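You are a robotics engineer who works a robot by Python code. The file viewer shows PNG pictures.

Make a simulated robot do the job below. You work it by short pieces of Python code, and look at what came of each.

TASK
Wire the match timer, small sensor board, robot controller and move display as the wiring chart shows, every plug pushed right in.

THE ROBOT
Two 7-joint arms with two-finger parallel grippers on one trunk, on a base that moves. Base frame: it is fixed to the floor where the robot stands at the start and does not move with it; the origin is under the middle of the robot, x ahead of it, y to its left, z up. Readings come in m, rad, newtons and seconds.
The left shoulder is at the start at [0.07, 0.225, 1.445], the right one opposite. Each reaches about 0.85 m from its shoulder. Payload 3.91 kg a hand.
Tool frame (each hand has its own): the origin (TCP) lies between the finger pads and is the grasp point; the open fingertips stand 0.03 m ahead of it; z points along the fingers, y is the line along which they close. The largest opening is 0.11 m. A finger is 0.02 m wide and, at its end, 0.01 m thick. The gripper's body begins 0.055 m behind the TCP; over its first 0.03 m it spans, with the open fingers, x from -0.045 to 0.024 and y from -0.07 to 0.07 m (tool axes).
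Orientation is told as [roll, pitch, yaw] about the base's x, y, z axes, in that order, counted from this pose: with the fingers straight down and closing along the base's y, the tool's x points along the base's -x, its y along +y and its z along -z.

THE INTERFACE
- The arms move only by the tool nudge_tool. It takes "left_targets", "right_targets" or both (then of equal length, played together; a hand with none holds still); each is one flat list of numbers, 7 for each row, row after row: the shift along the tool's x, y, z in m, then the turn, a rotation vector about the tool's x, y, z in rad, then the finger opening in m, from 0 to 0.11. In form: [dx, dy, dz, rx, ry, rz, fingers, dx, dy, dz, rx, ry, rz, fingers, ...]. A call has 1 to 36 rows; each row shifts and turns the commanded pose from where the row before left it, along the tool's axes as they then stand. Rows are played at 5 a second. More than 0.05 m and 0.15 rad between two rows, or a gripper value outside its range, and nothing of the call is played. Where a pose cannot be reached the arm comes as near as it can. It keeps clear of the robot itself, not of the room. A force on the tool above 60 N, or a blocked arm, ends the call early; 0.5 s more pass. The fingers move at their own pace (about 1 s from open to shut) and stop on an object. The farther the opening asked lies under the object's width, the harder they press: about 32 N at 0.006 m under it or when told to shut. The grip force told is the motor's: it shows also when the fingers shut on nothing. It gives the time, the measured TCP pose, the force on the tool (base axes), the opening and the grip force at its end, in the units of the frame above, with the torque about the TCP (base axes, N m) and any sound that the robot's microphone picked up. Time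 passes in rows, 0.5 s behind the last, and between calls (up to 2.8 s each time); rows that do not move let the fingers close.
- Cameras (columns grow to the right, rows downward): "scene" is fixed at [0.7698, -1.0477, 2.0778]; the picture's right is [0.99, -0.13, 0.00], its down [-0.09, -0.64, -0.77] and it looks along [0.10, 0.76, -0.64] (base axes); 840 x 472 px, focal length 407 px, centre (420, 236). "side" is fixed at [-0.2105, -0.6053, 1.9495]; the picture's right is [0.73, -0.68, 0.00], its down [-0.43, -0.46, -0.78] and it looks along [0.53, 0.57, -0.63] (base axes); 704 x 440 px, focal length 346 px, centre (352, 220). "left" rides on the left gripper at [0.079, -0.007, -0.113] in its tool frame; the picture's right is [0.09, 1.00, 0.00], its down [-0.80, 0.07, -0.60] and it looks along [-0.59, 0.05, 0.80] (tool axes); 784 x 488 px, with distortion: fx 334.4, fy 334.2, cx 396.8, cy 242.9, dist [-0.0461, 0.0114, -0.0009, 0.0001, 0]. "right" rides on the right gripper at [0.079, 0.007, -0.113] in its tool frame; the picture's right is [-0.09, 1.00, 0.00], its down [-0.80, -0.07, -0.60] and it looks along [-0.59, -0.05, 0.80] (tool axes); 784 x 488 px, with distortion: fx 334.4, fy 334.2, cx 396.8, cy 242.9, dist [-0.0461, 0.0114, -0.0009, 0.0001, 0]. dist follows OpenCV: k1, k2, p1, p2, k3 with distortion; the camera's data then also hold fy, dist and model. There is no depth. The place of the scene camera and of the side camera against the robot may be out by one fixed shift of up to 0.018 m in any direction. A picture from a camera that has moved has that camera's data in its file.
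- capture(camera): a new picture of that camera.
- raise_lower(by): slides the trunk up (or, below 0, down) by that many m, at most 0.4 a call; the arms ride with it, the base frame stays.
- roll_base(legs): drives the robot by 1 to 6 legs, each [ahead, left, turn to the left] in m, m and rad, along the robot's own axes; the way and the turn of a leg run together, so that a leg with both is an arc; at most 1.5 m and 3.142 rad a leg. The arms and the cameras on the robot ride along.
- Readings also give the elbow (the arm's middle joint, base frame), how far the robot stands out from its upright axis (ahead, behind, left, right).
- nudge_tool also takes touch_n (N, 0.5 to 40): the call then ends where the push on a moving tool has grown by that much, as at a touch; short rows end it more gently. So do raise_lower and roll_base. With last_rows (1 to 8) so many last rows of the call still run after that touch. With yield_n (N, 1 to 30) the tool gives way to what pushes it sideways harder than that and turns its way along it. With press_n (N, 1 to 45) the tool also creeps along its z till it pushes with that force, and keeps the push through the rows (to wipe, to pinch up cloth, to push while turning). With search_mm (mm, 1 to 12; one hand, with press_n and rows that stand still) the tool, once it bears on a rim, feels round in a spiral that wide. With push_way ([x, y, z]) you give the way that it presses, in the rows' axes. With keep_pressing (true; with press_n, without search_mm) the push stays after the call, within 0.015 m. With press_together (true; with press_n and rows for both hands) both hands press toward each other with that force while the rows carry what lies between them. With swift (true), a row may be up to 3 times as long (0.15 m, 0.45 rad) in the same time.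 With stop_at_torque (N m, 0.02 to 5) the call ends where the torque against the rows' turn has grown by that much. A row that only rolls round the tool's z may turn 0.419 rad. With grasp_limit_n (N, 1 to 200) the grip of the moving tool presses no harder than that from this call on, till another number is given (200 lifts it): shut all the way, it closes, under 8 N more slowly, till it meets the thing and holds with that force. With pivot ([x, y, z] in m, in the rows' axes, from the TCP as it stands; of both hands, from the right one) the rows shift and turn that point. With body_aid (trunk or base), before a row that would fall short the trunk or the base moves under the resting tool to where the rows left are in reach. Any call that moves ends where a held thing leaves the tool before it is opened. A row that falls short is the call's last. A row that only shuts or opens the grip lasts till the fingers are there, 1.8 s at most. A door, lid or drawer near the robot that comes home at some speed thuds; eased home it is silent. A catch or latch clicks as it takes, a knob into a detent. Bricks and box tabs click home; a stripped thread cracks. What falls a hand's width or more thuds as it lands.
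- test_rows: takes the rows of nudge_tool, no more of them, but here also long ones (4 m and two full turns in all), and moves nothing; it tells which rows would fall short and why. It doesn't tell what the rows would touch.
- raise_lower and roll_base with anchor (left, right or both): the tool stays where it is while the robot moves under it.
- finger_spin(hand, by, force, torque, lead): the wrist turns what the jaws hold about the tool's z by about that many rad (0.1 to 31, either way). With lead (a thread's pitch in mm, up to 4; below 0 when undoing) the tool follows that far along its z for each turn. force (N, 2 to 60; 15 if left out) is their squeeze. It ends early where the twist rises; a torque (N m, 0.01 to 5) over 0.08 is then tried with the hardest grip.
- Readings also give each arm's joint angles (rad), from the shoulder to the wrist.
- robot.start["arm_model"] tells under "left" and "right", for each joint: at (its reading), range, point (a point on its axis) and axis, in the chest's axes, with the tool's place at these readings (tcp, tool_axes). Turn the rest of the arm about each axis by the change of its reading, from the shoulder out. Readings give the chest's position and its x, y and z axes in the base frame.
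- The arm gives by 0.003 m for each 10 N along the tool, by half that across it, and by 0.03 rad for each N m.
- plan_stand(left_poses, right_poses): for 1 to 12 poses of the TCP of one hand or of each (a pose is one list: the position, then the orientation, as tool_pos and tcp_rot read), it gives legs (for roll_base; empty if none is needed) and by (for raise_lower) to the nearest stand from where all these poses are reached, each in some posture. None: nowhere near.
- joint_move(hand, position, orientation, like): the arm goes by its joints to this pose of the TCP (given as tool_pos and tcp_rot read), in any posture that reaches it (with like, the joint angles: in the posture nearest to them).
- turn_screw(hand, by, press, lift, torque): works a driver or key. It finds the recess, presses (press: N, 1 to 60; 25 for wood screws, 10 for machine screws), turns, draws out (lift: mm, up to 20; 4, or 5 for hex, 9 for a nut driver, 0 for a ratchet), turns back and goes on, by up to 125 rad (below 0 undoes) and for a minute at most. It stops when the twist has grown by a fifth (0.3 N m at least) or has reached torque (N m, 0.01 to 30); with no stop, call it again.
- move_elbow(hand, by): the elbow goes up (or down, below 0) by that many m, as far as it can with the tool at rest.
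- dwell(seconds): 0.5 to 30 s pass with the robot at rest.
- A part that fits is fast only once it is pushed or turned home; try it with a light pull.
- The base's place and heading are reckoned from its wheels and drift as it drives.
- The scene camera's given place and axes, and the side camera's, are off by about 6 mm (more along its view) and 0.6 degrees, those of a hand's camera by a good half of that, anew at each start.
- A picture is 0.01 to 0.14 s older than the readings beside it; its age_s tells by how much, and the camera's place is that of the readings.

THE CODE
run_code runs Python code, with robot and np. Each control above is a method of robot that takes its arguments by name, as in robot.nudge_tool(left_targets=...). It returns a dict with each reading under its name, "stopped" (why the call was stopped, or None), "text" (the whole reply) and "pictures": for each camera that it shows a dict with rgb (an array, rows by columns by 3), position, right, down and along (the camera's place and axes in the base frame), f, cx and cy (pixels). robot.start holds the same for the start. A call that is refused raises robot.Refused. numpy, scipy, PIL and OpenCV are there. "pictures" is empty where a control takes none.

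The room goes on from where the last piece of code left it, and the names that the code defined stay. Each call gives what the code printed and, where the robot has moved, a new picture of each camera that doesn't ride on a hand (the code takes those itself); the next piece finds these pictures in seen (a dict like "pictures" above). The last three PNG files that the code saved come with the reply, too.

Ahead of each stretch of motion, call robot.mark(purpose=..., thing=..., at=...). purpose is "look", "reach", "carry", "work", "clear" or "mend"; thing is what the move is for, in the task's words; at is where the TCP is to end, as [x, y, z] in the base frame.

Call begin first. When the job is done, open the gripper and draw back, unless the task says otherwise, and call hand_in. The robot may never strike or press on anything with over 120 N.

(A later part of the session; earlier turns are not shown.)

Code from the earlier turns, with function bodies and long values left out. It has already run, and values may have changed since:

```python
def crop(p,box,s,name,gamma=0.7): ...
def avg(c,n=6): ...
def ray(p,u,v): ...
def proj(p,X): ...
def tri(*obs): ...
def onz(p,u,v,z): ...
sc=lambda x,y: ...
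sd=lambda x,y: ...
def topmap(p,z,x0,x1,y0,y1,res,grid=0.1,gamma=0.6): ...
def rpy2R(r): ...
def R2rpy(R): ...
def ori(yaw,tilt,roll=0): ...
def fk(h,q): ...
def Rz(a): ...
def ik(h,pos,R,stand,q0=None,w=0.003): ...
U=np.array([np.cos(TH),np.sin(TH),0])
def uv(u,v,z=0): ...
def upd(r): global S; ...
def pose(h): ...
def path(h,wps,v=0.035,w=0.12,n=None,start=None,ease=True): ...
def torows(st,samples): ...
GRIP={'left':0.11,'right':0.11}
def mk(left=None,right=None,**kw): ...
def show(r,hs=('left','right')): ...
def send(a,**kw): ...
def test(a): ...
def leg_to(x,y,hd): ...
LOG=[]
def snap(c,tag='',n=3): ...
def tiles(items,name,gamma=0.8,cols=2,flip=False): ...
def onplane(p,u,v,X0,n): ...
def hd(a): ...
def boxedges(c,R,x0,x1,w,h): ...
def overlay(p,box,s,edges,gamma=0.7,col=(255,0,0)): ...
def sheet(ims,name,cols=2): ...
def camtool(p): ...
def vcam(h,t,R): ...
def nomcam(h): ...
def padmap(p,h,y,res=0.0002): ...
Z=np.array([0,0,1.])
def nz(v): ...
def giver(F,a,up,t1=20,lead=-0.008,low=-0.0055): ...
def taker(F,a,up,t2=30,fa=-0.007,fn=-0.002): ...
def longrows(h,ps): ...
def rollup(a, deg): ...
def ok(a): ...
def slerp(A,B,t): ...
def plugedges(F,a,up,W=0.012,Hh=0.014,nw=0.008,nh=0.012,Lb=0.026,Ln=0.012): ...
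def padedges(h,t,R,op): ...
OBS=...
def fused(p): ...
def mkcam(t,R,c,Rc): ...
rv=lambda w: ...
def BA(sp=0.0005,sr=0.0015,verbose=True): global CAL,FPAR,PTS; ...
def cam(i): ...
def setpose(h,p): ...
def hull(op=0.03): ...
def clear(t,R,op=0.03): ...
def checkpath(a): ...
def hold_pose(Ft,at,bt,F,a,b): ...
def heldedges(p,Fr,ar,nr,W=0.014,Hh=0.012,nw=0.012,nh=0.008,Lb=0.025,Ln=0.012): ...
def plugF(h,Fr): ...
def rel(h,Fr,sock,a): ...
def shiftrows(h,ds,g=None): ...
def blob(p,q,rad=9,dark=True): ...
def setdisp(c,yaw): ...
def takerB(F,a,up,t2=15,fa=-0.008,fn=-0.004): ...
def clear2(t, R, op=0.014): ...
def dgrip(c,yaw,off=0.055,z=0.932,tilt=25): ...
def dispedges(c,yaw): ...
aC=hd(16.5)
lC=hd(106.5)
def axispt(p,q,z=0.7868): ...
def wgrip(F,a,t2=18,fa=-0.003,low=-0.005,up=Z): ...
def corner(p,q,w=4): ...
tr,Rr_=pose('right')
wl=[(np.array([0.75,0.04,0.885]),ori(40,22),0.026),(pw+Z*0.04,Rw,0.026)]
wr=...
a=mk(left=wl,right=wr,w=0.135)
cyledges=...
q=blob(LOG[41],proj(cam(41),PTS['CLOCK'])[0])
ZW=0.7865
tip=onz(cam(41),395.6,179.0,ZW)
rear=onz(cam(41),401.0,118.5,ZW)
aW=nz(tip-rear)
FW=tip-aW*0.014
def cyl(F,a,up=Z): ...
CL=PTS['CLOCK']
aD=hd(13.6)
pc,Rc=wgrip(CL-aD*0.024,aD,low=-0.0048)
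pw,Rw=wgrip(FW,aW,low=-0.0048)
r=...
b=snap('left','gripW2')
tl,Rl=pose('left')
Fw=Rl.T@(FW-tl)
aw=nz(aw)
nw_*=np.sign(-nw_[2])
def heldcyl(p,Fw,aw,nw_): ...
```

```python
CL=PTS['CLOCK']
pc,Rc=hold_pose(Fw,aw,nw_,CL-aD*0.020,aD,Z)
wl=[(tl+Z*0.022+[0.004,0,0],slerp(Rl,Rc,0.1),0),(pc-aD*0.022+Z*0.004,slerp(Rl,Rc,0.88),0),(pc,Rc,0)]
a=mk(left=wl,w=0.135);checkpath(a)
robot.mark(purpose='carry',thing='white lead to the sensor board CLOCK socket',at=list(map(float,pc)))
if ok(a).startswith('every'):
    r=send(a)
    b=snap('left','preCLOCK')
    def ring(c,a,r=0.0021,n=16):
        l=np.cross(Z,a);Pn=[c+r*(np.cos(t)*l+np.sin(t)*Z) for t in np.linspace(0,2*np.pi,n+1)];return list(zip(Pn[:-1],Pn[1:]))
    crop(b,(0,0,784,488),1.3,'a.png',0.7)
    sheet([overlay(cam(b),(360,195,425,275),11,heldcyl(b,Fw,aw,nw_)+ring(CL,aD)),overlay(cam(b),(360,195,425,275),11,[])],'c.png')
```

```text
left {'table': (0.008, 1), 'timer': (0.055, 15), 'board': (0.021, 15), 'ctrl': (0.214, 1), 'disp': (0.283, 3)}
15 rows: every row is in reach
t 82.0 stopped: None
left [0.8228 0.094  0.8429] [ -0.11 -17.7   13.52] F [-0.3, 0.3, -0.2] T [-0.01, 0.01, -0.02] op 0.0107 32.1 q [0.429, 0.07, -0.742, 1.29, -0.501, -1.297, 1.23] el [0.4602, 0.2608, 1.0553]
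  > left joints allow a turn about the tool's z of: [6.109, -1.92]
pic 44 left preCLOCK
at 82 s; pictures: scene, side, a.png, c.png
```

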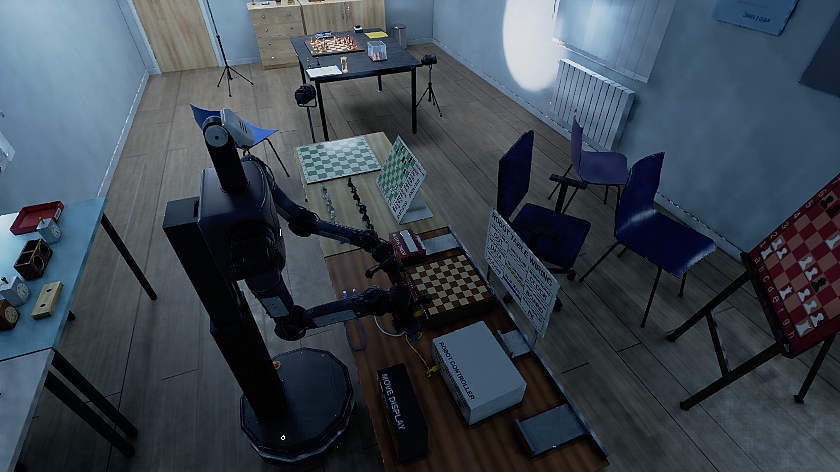

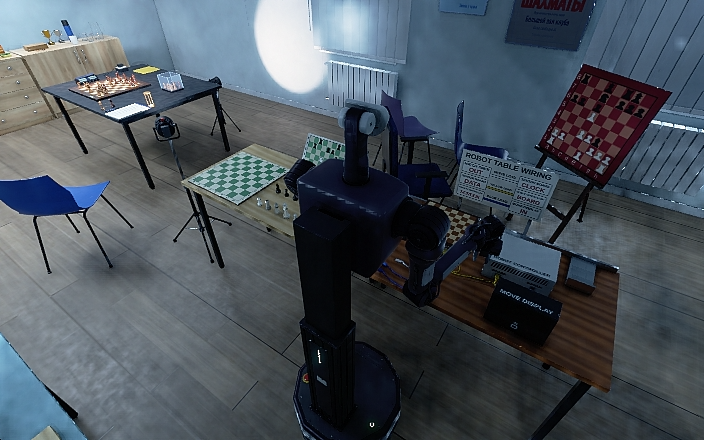

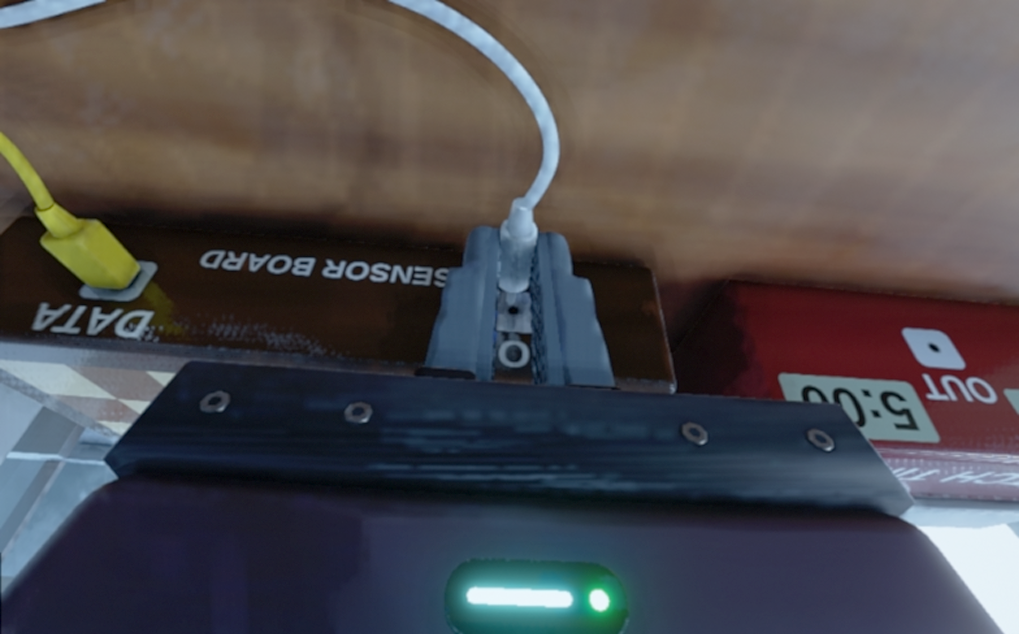

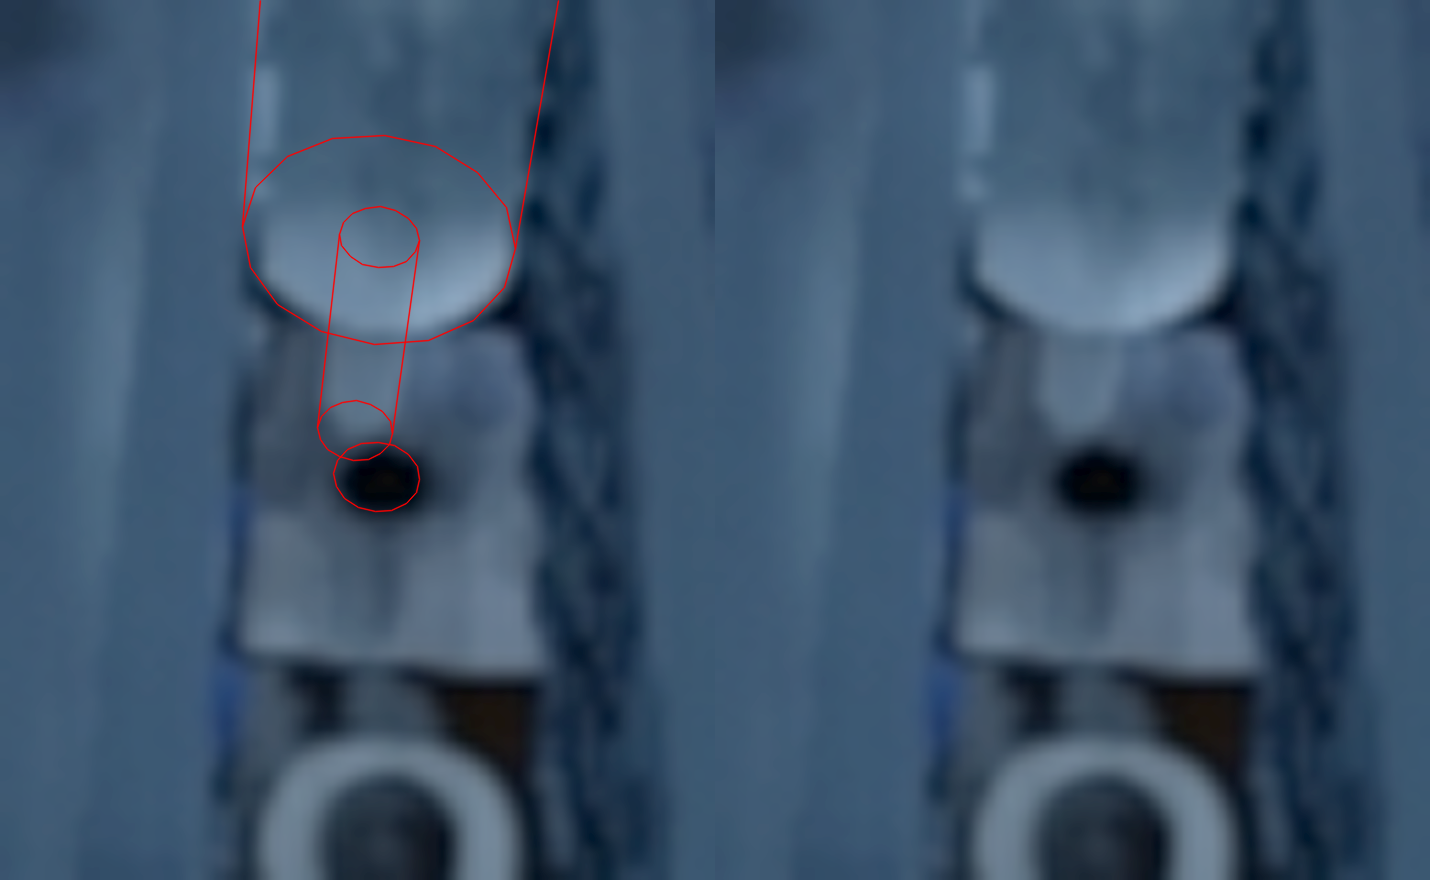

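```python
b=LOG[44];setpose('left',b);cb=cam(b);tl,Rl=pose('left')
hole=onplane(cb,394.3,238.4,CL,aD)
tipm=tl+Rl@(Fw+aw*0.0135);tipv=onplane(cb,392.2,233.7,tipm,aD)
lD=np.cross(Z,aD);d=hole-tipv;print((hole-CL)*1e3,(tipv-tipm)*1e3,'offset',d@aD*1e3,d@lD*1e3,d[2]*1e3,Rl@aw,aD)
corr=lD*(d@lD)+Z*d[2]
robot.mark(purpose='work',thing='white lead into the sensor board CLOCK socket',at=list(map(float,tl+aD*0.02)))
r=send(shiftrows('left',[corr+aD*0.002]+[aD*0.0015]*11),touch_n=5)
print(rel('left',Fw,hole,aD),np.array(r['left_wrist_force'])@aD)
b=snap('left','inCLOCK1')
sheet([overlay(cam(b),(360,185,425,265),10,heldcyl(b,Fw,aw,nw_)+ring(CL,aD)),overlay(cam(b),(360,185,425,265),10,[])],'c.png')
```

```text
[-0.0791  0.327   0.3836] [-0.0503  0.208   0.4361] offset 6.418852186322786 1.5287458820190516 -1.8867019061343804 [ 0.9724  0.2334 -0.0008] [0.972  0.2351 0.    ]
t 84.4 stopped: stopped in row 10 (left hand): the force on the tool changed by as much as was asked; the commanded pose now lies on the row's line, as far along as the tool got
left [0.8355 0.0977 0.8428] [ -0.23 -17.99  13.69] F [3.5, 1.0, 2.0] T [0.02, -0.09, 0.0] op 0.0107 31.9 q [0.457, 0.059, -0.738, 1.244, -0.489, -1.274, 1.215] el [0.4687, 0.2591, 1.0589]
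  > left joints allow a turn about the tool's z of: [6.109, -1.745]
  > stopped in row 10 (left hand): the force on the tool changed by as much as was asked; the commanded pose now lies on the row's line, as far along as the tool got
[-6.6 -1.1  0.7] 3.637005615127502
pic 45 left inCLOCK1
at 84 s; pictures: scene, side, c.png
```

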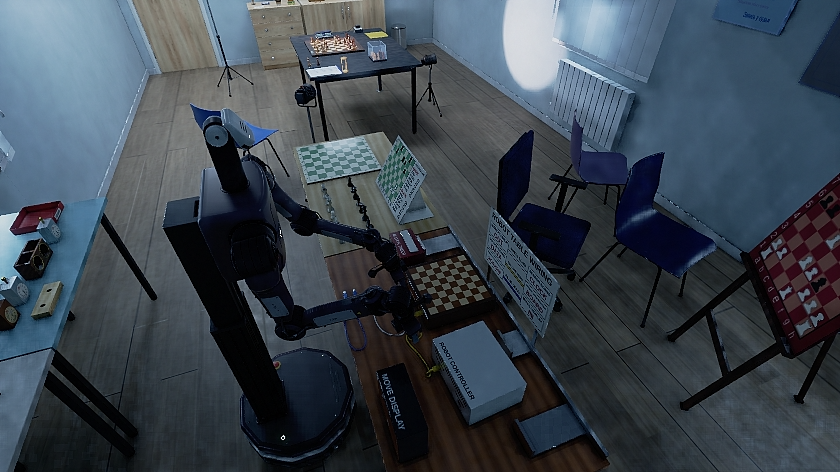

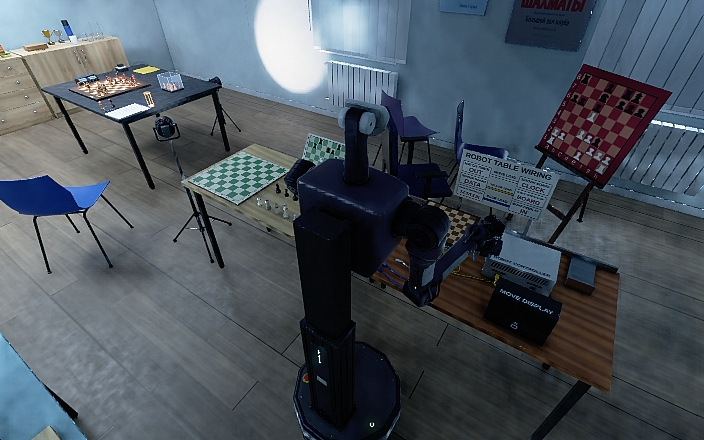

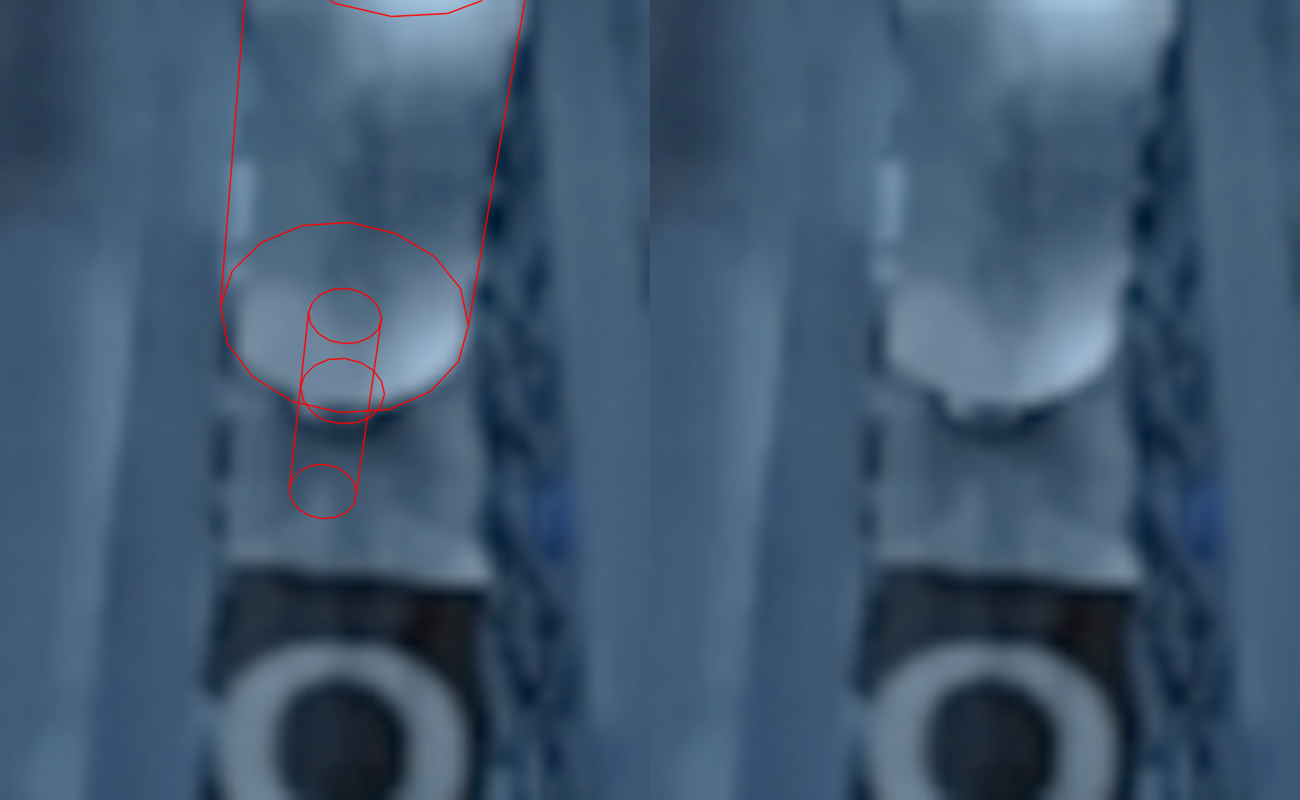

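```python
r=send(shiftrows('left',[aD*0.0016]*8+[aD*0]*2),touch_n=24)
print(rel('left',Fw,hole,aD),np.array(r['left_wrist_force'])@aD)
b=snap('left','inCLOCK2')
def pull(h,a,Fh,sock,f0,k=2100,n=3):
    d=(f0+n)/k
    r=send(shiftrows(h,[-a*d/3]*3+[a*0]*3));print('pull',rel(h,Fh,sock,a),np.array(r[h+'_wrist_force'])@a);return r
if 'snap' in r['text']:
    r=pull('left',aD,Fw,hole,-np.array(r['left_wrist_force'])@aD)
b2=snap('left','pullCLOCK')
sheet([overlay(cam(x),(360,185,425,265),8,heldcyl(x,Fw,aw,nw_)+ring(CL,aD)) for x in(b,b2)],'c.png')
```

```text
t 86.6 stopped: None
left [0.8424 0.1007 0.8429] [  0.11 -17.3   13.46] F [-7.8, -1.8, 4.6] T [-0.02, 0.1, 0.01] op 0.0107 32.2 q [0.485, 0.035, -0.719, 1.185, -0.497, -1.267, 1.194] el [0.4776, 0.2525, 1.0658]
  > left joints allow a turn about the tool's z of: [6.109, -1.571]
  > heard: snap
[0.5 0.3 0.5] -8.004551608097323
pic 46 left inCLOCK2
t 87.9 stopped: None
left [0.8422 0.1007 0.8427] [ -0.06 -17.88  13.81] F [3.1, 0.6, 2.4] T [0.03, -0.14, -0.03] op 0.0107 32.1 q [0.476, 0.045, -0.73, 1.21, -0.487, -1.265, 1.201] el [0.473, 0.2543, 1.0648]
  > left joints allow a turn about the tool's z of: [6.109, -1.745]
pull [0.6 0.4 0.5] 3.1541643696550477
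pic 47 left pullCLOCK
at 88 s; pictures: scene, side, c.png
```

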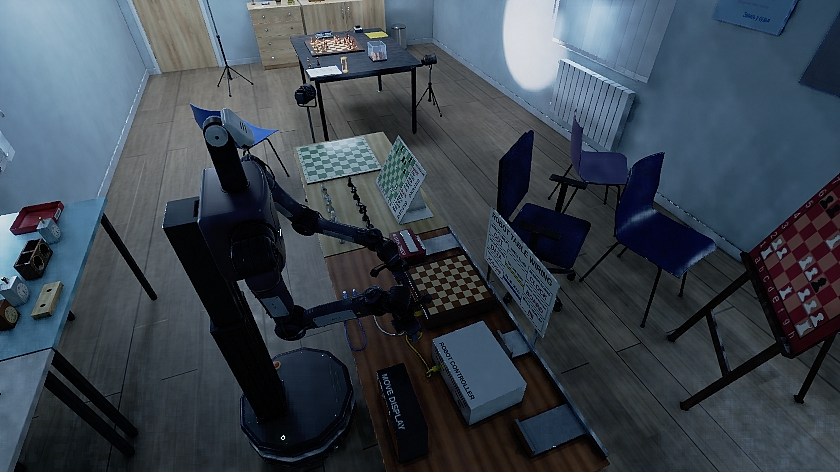

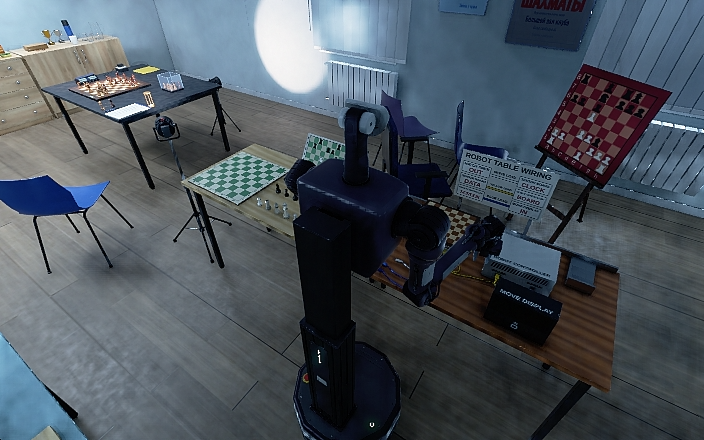

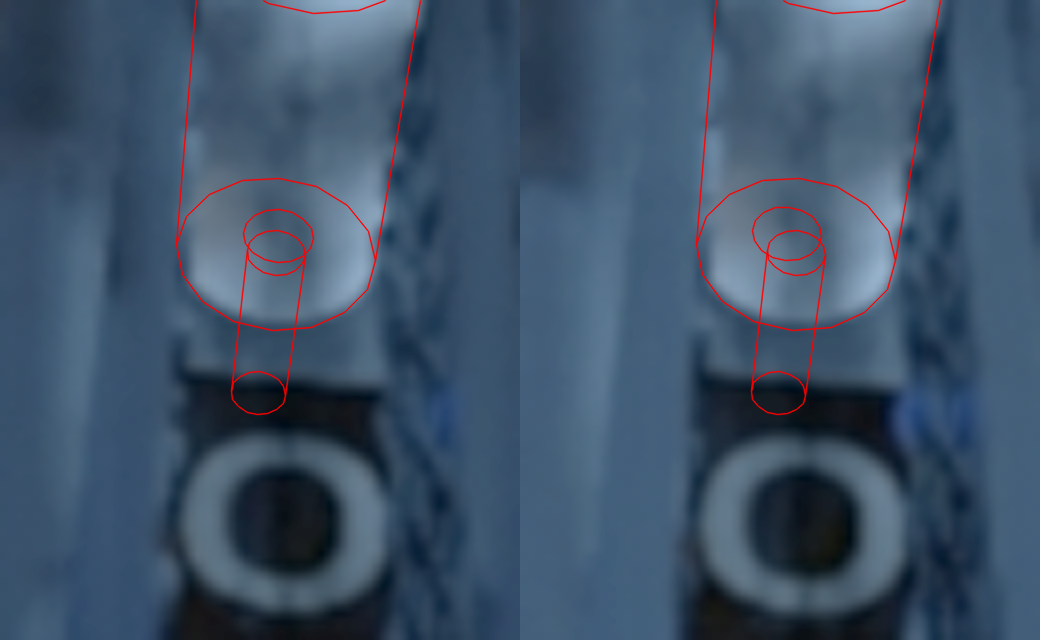

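```python
c=snap('right','lookW1')
tiles([(c,(0,60,330,330),3)],'a.png',0.7)
ps=avg('scene',4);tiles([(ps,(385,215,475,285),10)],'b.png',0.55)
tiles([(LOG[16],(560,60,784,300),4)],'c.png',0.6)
```

```text
pic 48 right lookW1
at 88 s; pictures: a.png, b.png, c.png
```

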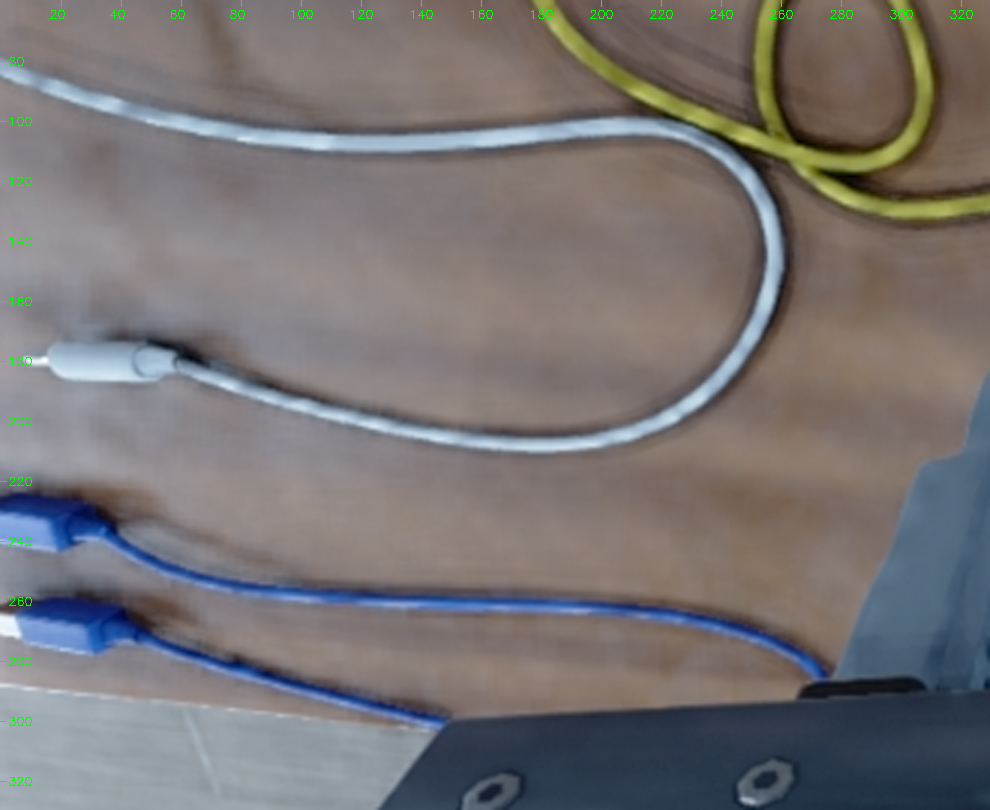

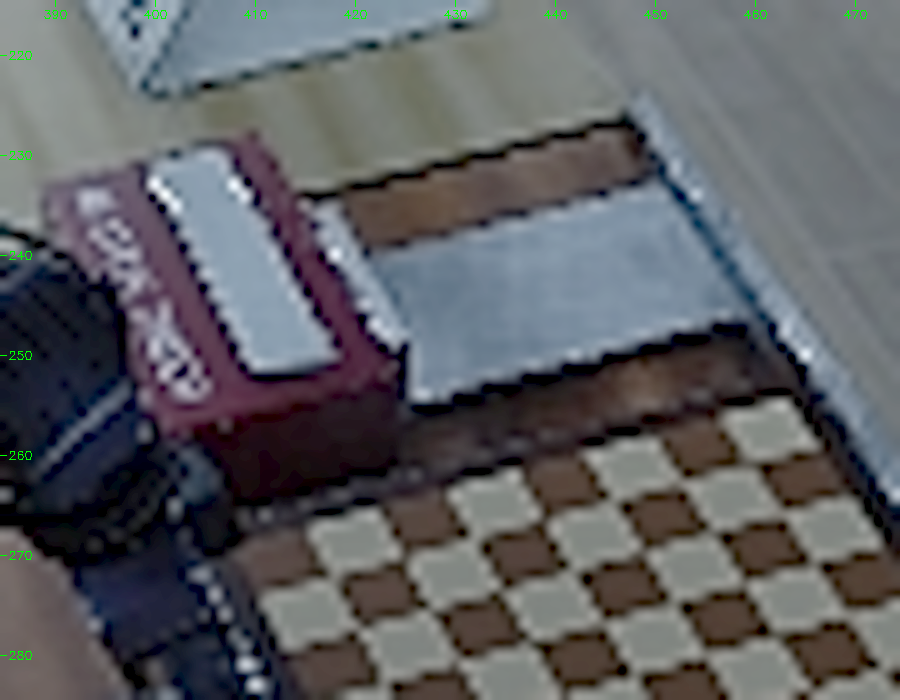

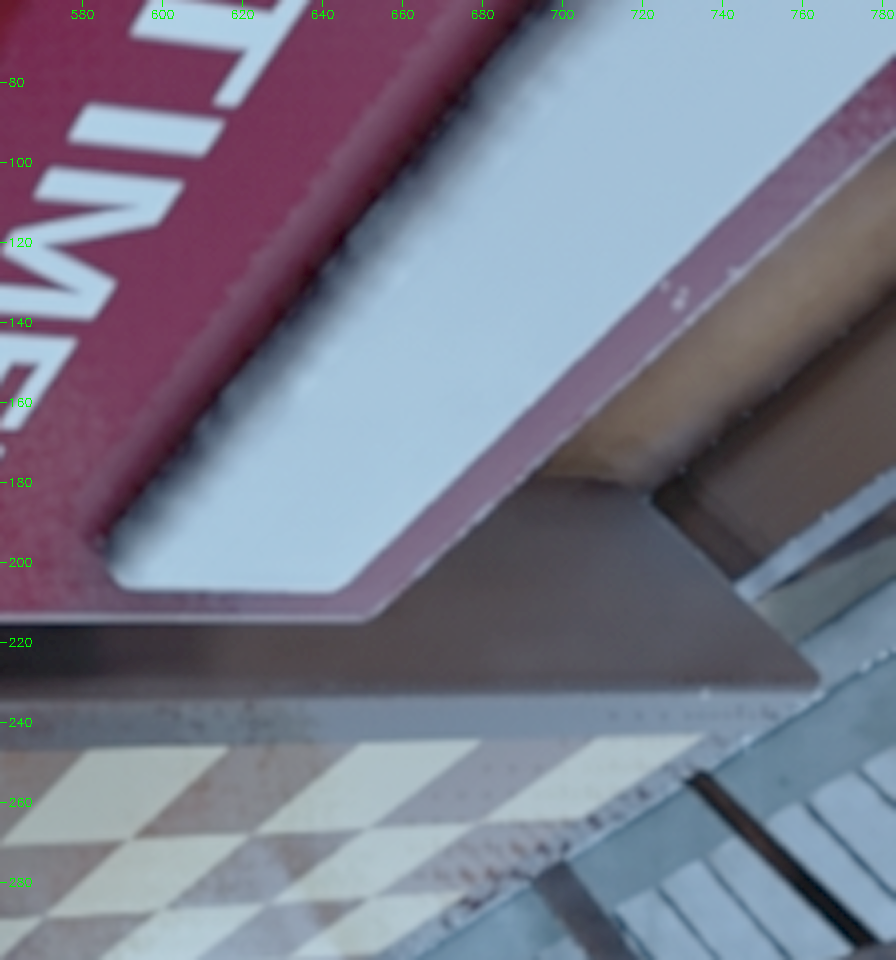

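```python
f1=onz(cam(48),19,180.3,0.7862);r1=onz(cam(48),48,180,0.7862);print(f1,r1,np.degrees(np.arctan2(*(f1-r1)[[1,0]])),PTS['w1tip'])
aW=nz(f1-r1);FW=f1
pw,Rw=wgrip(FW,aW,low=-0.0048,fa=-0.004)
setpose('left',LOG[47]);tl,Rl=pose('left');GRIP['left']=0.026
wl=[(tl+Z*0.024-aD*0.012,Rl,0.026),((tl+pw)/2+Z*0.045,slerp(Rl,Rw,0.55),0.026),(pw+Z*0.035,Rw,0.026)]
a=mk(left=wl,w=0.135);a['left_targets']=[0,0,0,0,0,0,0.026]+a['left_targets'];checkpath(a)
po,Ro=wgrip(PTS['OUT']-aD*0.02,aD,low=-0.0048,fa=-0.004)
print(robot.test_rows(left_targets=longrows('left',[w[:2] for w in wl]+[(pw,Rw),(pw+Z*0.03,Rw),(po-aD*0.02+Z*0.01,Ro),(po,Ro),(po+aD*0.024,Ro)]))['text'])
```

```text
[0.6994 0.0887 0.7862] [0.7094 0.0616 0.7862] 110.19840358954112 [0.6968 0.0956 0.786 ]
left {'table': (0.03, 1), 'timer': (0.053, 1), 'board': (0.0, 1), 'ctrl': (0.23, 17), 'disp': (0.28, 15)}
17 rows: every row is in reach
every row is in reach
at 88 s; pictures: scene, side
```

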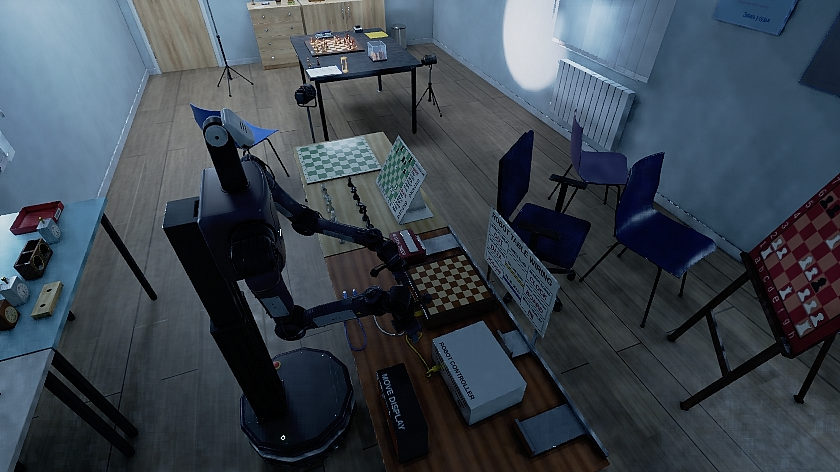

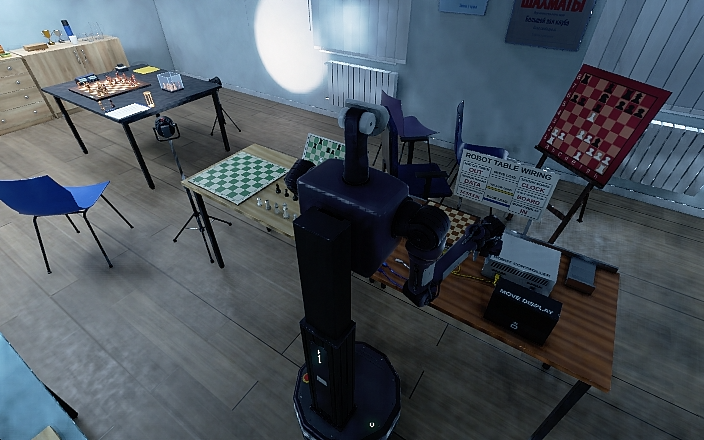

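```python
robot.mark(purpose='reach',thing='white lead',at=list(map(float,pw)))
r=send(a)
b=snap('left','preW1')
crop(b,(0,0,784,488),1.3,'a.png',0.7)
tiles([(overlay(cam(b),(0,0,784,488),1,[],1.0),(355,105,445,205),9)],'c.png',0.7)
print(proj(cam(b),[PTS['w1tip'],FW,FW-aW*0.026]))
```

```text
t 92.5 stopped: None
left [0.7039 0.0651 0.8479] [  0.34 -18.33 110.01] F [-0.3, -1.1, 0.0] T [0.0, -0.01, 0.0] op 0.0257 0.1 q [0.33, -0.023, -0.97, 1.358, 0.353, -1.866, 2.253] el [0.4329, 0.2233, 1.0409]
  > left joints allow a turn about the tool's z of: [2.094, -1.396]
pic 49 left preW1
[[388.5111 179.2022]
 [389.3956 169.6161]
 [393.062  129.7548]]
at 93 s; pictures: scene, side, a.png, c.png
```

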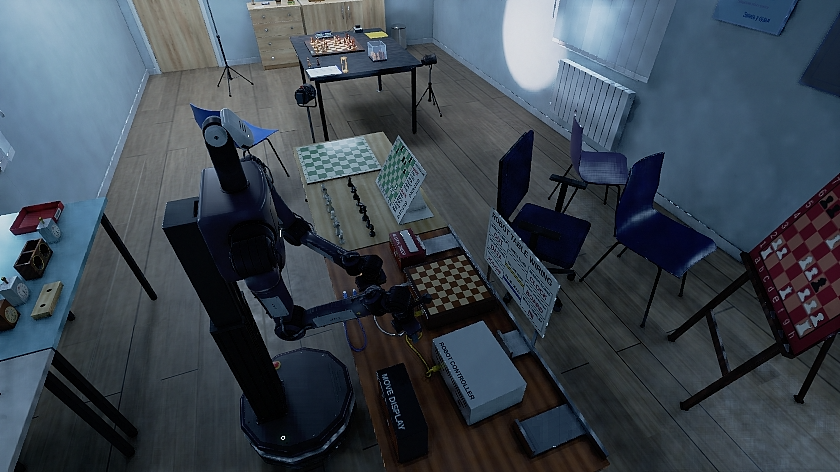

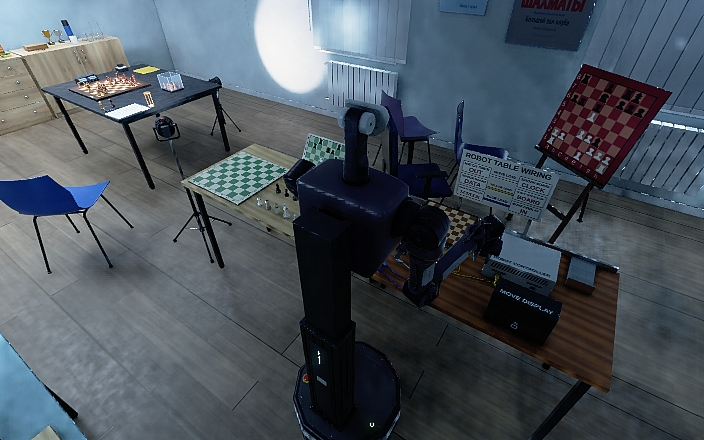

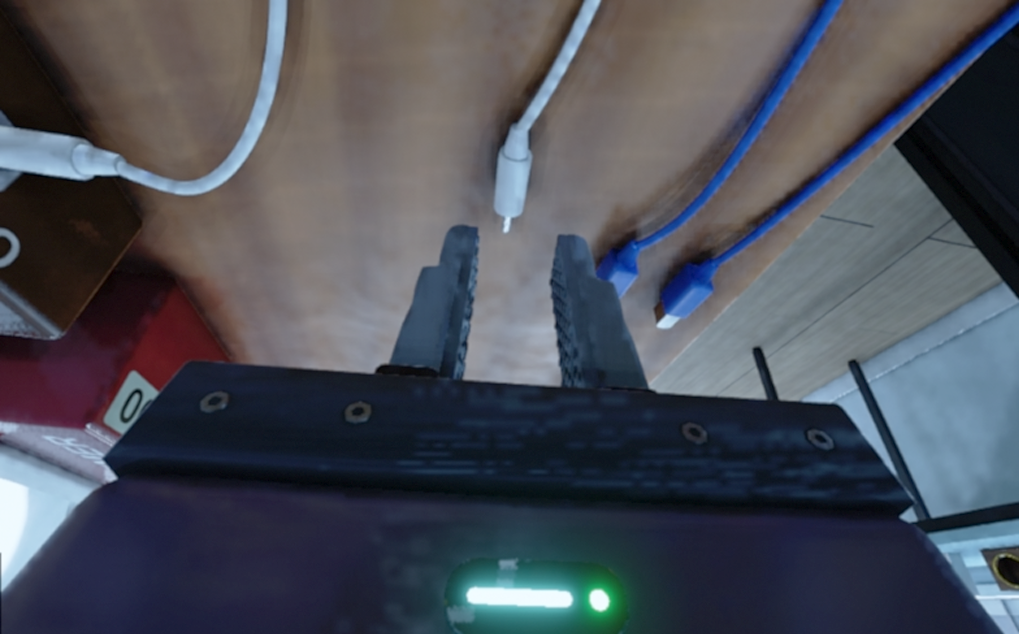

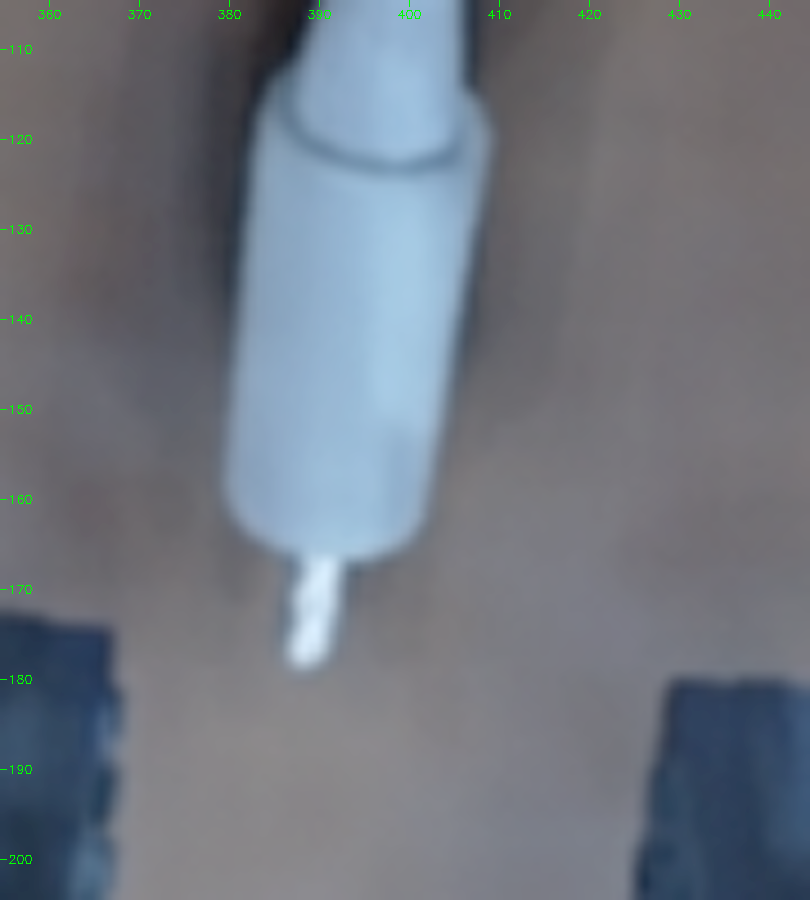

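```python
tip=onz(cam(49),388.4,179.2,0.7862);rear=onz(cam(49),396.2,116.8,0.7862);aW=nz(tip-rear);print(tip,np.linalg.norm(tip-rear),np.degrees(np.arctan2(aW[1],aW[0])))
FW=tip-aW*0.014
setpose('left',LOG[49])
pw,Rw=wgrip(FW,aW,low=-0.0048,fa=-0.004)
r=send(mk(left=[(pw+Z*0.012,Rw,0.026),(pw,Rw,0.026)],v=0.012),touch_n=4);print(pw)
if r['stopped'] is None:
    r=send({'left_targets':[0,0,0,0,0,0,0.0]})
b=snap('left','gripW1');setpose('left',b);tl,Rl=pose('left')
Fw=Rl.T@(FW-tl);aw=Rl.T@aW;nw_=Rl.T@Z;print(Fw,aw,nw_)
Fw[1]=0;aw[1]=0;aw=nz(aw);nw_=np.cross(aw,[0,1,0]);nw_*=np.sign(-nw_[2])
sheet([overlay(cam(b),(345,145,445,255),7,heldcyl(b,Fw,aw,nw_))],'c.png')
q=blob(LOG[44],proj(cam(44),PTS['OUT'])[0]);print(q,proj(cam(44),PTS['OUT']))
OUTp=PTS['OUT'];hT=np.degrees(np.arctan2(*(PTS['OUT']-PTS['zero'])[[1,0]]))-90;print(hT)
```

```text
[0.697  0.0955 0.7862] 0.04062195163320508 108.8215477990583
t 94.4 stopped: None
left [0.7088 0.0615 0.813 ] [ -0.23 -18.05 108.63] F [0.1, 0.4, -0.4] T [0.02, 0.03, 0.0] op 0.0257 0.0 q [0.319, -0.061, -0.963, 1.237, 0.346, -1.749, 2.238] el [0.437, 0.2085, 1.0401]
  > left joints allow a turn about the tool's z of: [2.094, -1.222]
[0.7088 0.0607 0.813 ]
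t 95.1 stopped: None
left [0.709  0.0613 0.813 ] [ -0.11 -18.05 108.63] F [0.3, -0.1, -0.2] T [0.01, -0.02, 0.02] op 0.0102 31.9 q [0.318, -0.061, -0.965, 1.239, 0.347, -1.752, 2.239] el [0.4334, 0.2117, 1.0426]
  > left joints allow a turn about the tool's z of: [2.094, -1.222]
pic 50 left gripW1
[-0.0131  0.0003  0.0326] [-0.951   0.0034  0.3091] [-0.3091 -0.0017 -0.951 ]
[717.9809 267.1018] [[717.2346 266.6608]]
13.828003253697503
at 95 s; pictures: scene, side, c.png
```

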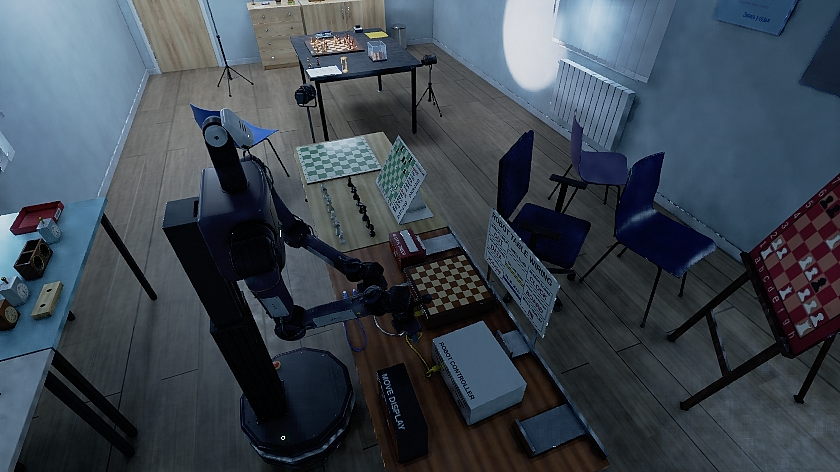

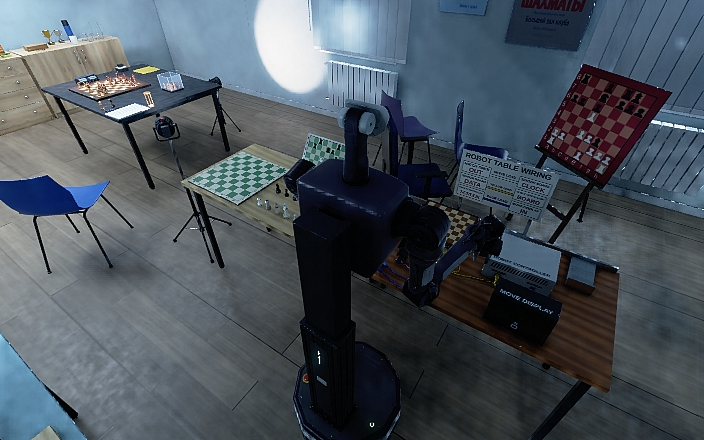

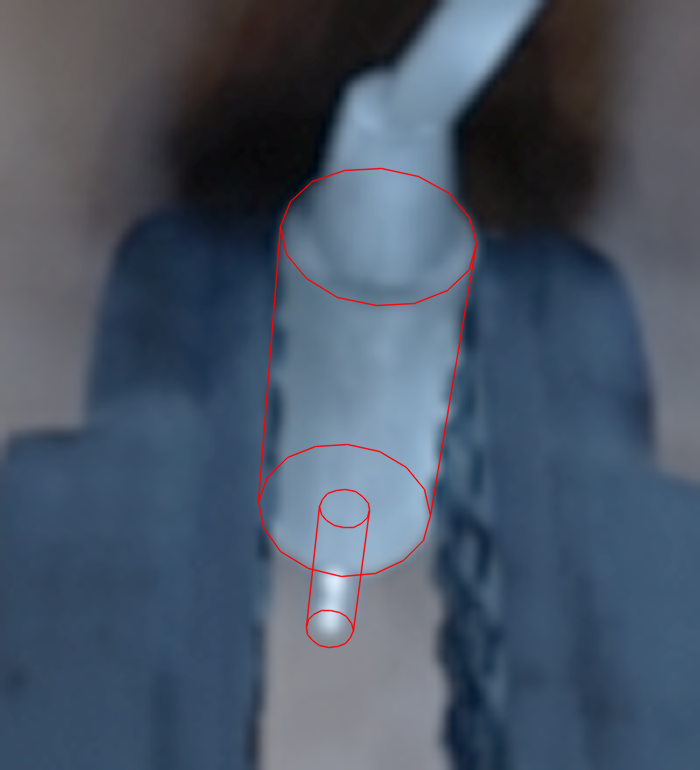

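```python
aT=hd(13.6);lT=np.cross(Z,aT)
po,Ro=hold_pose(Fw,aw,nw_,OUTp-aT*0.020,aT,Z)
wl=[(tl+Z*0.022+aW*0.015+U*0.006,slerp(Rl,Ro,0.05),0),(np.array([0.735,0.19,0.85]),slerp(Rl,Ro,0.55),0),(po-aT*0.015+Z*0.002,slerp(Rl,Ro,0.95),0),(po,Ro,0)]
a=mk(left=wl,w=0.135);checkpath(a)
robot.mark(purpose='carry',thing='white lead to the match timer OUT socket',at=list(map(float,po)))
if ok(a).startswith('every'):
    r=send(a)
    b=snap('left','preOUT')
    crop(b,(0,0,784,488),1.3,'a.png',0.7)
    tiles([(overlay(cam(b),(0,0,784,488),1,[],1.0),(360,200,425,275),11)],'b.png',0.7)
    sheet([overlay(cam(b),(360,195,425,275),11,heldcyl(b,Fw,aw,nw_)+ring(OUTp,aT))],'c.png')
```

```text
left {'table': (0.014, 1), 'timer': (0.023, 15), 'board': (0.079, 9), 'ctrl': (0.23, 1), 'disp': (0.281, 1)}
15 rows: every row is in reach
t 98.6 stopped: None
left [0.7786 0.283  0.8425] [ -0.23 -17.82  13.92] F [-0.3, 0.3, 0.7] T [-0.01, 0.04, -0.02] op 0.0102 32.2 q [0.162, 0.257, -0.23, 1.527, -0.703, -1.244, 0.967] el [0.3735, 0.3083, 1.0363]
  > left joints allow a turn about the tool's z of: [5.76, -2.793]
pic 51 left preOUT
at 99 s; pictures: scene, side, a.png, b.png, c.png
```

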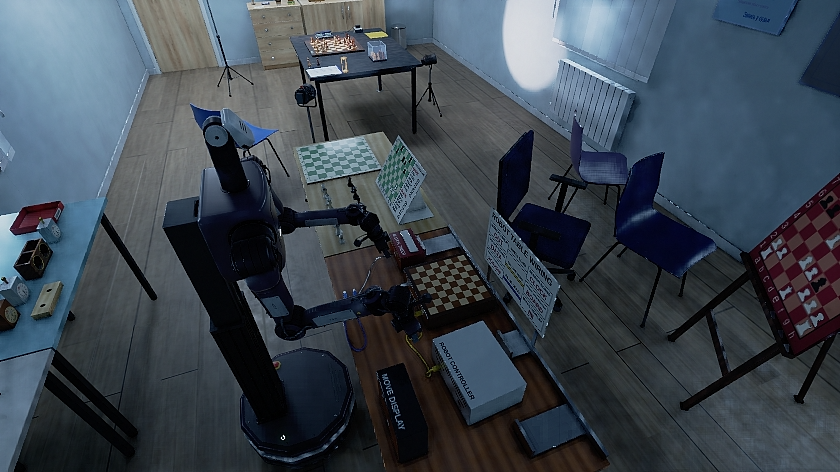

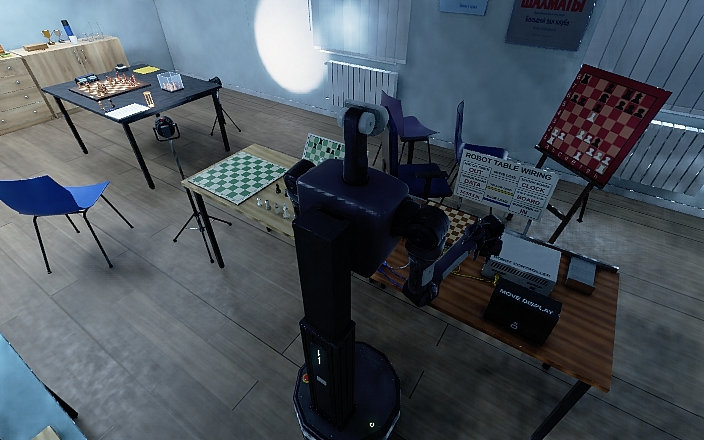

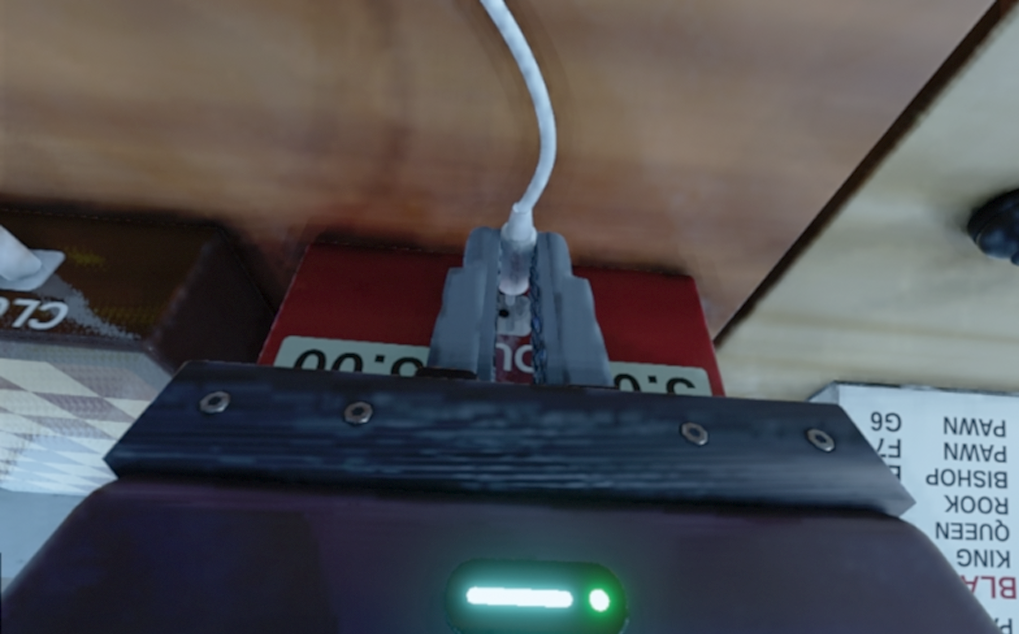

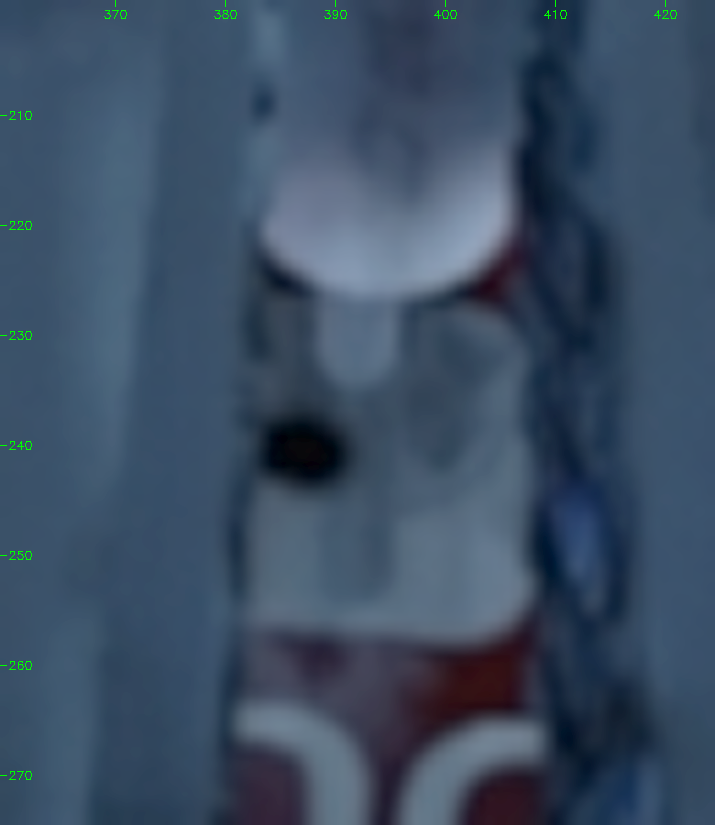

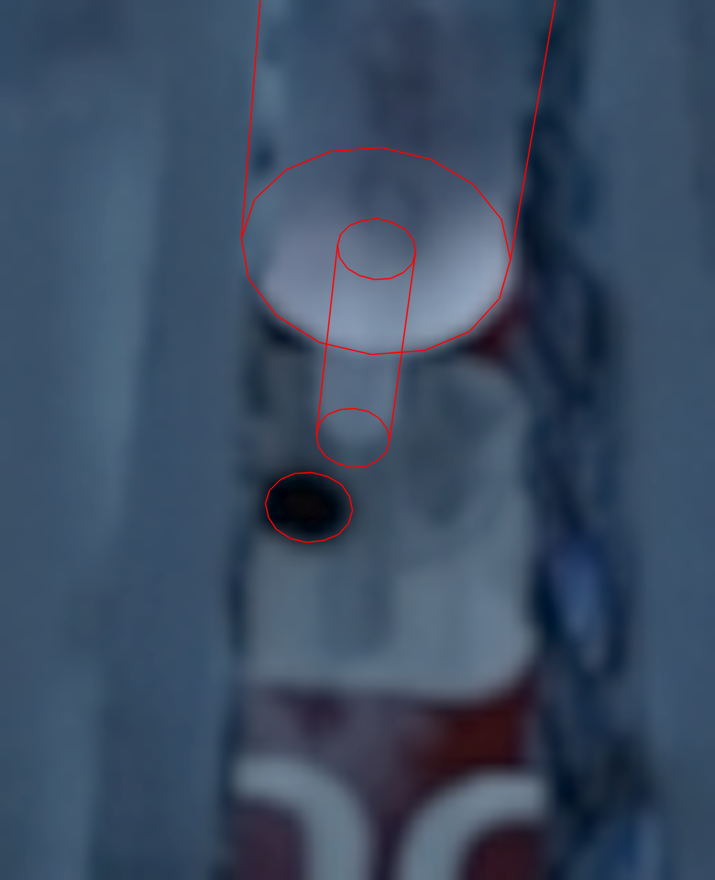

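```python
b=LOG[51];setpose('left',b);cb=cam(b);tl,Rl=pose('left')
hole=onplane(cb,387.2,240.7,OUTp,aT)
tipm=tl+Rl@(Fw+aw*0.0135);tipv=onplane(cb,391.9,234.3,tipm,aT)
d=hole-tipv;print((hole-OUTp)*1e3,(tipv-tipm)*1e3,'offset',d@aT*1e3,d@lT*1e3,d[2]*1e3,Rl@aw,aT)
corr=lT*(d@lT)+Z*d[2]
robot.mark(purpose='work',thing='white lead into the match timer OUT socket',at=list(map(float,tl+aT*0.02)))
r=send(shiftrows('left',[corr+aT*0.001,aT*0.001]+[aT*0.0015]*12),touch_n=5)
print(rel('left',Fw,hole,aT),np.array(r['left_wrist_force'])@aT)
b=snap('left','inOUT1')
crop(b,(0,0,784,488),1.3,'a.png',0.7)
sheet([overlay(cam(b),(360,185,425,265),10,heldcyl(b,Fw,aw,nw_)+ring(OUTp,aT)),overlay(cam(b),(360,185,425,265),10,[])],'c.png')
```

```text
[ 0.0423 -0.175   0.1227] [-0.0415  0.1716  0.3973] offset 5.104213774111244 -2.0629605992393327 0.6404951240552847 [ 0.9706  0.2405 -0.0032] [0.972  0.2351 0.    ]
t 101.2 stopped: stopped in row 11 (left hand): the force on the tool changed by as much as was asked; the commanded pose now lies on the row's line, as far along as the tool got
left [0.7909 0.2837 0.8434] [ -0.11 -17.93  13.52] F [1.1, 1.9, 1.7] T [0.08, -0.07, 0.04] op 0.0102 31.7 q [0.201, 0.251, -0.244, 1.485, -0.691, -1.236, 0.953] el [0.3859, 0.3073, 1.0406]
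  > left joints allow a turn about the tool's z of: [5.76, -2.618]
  > stopped in row 11 (left hand): the force on the tool changed by as much as was asked; the commanded pose now lies on the row's line, as far along as the tool got
[-7.1 -0.7 -0.2] 1.5159271155313219
pic 52 left inOUT1
at 101 s; pictures: scene, side, a.png, c.png
```

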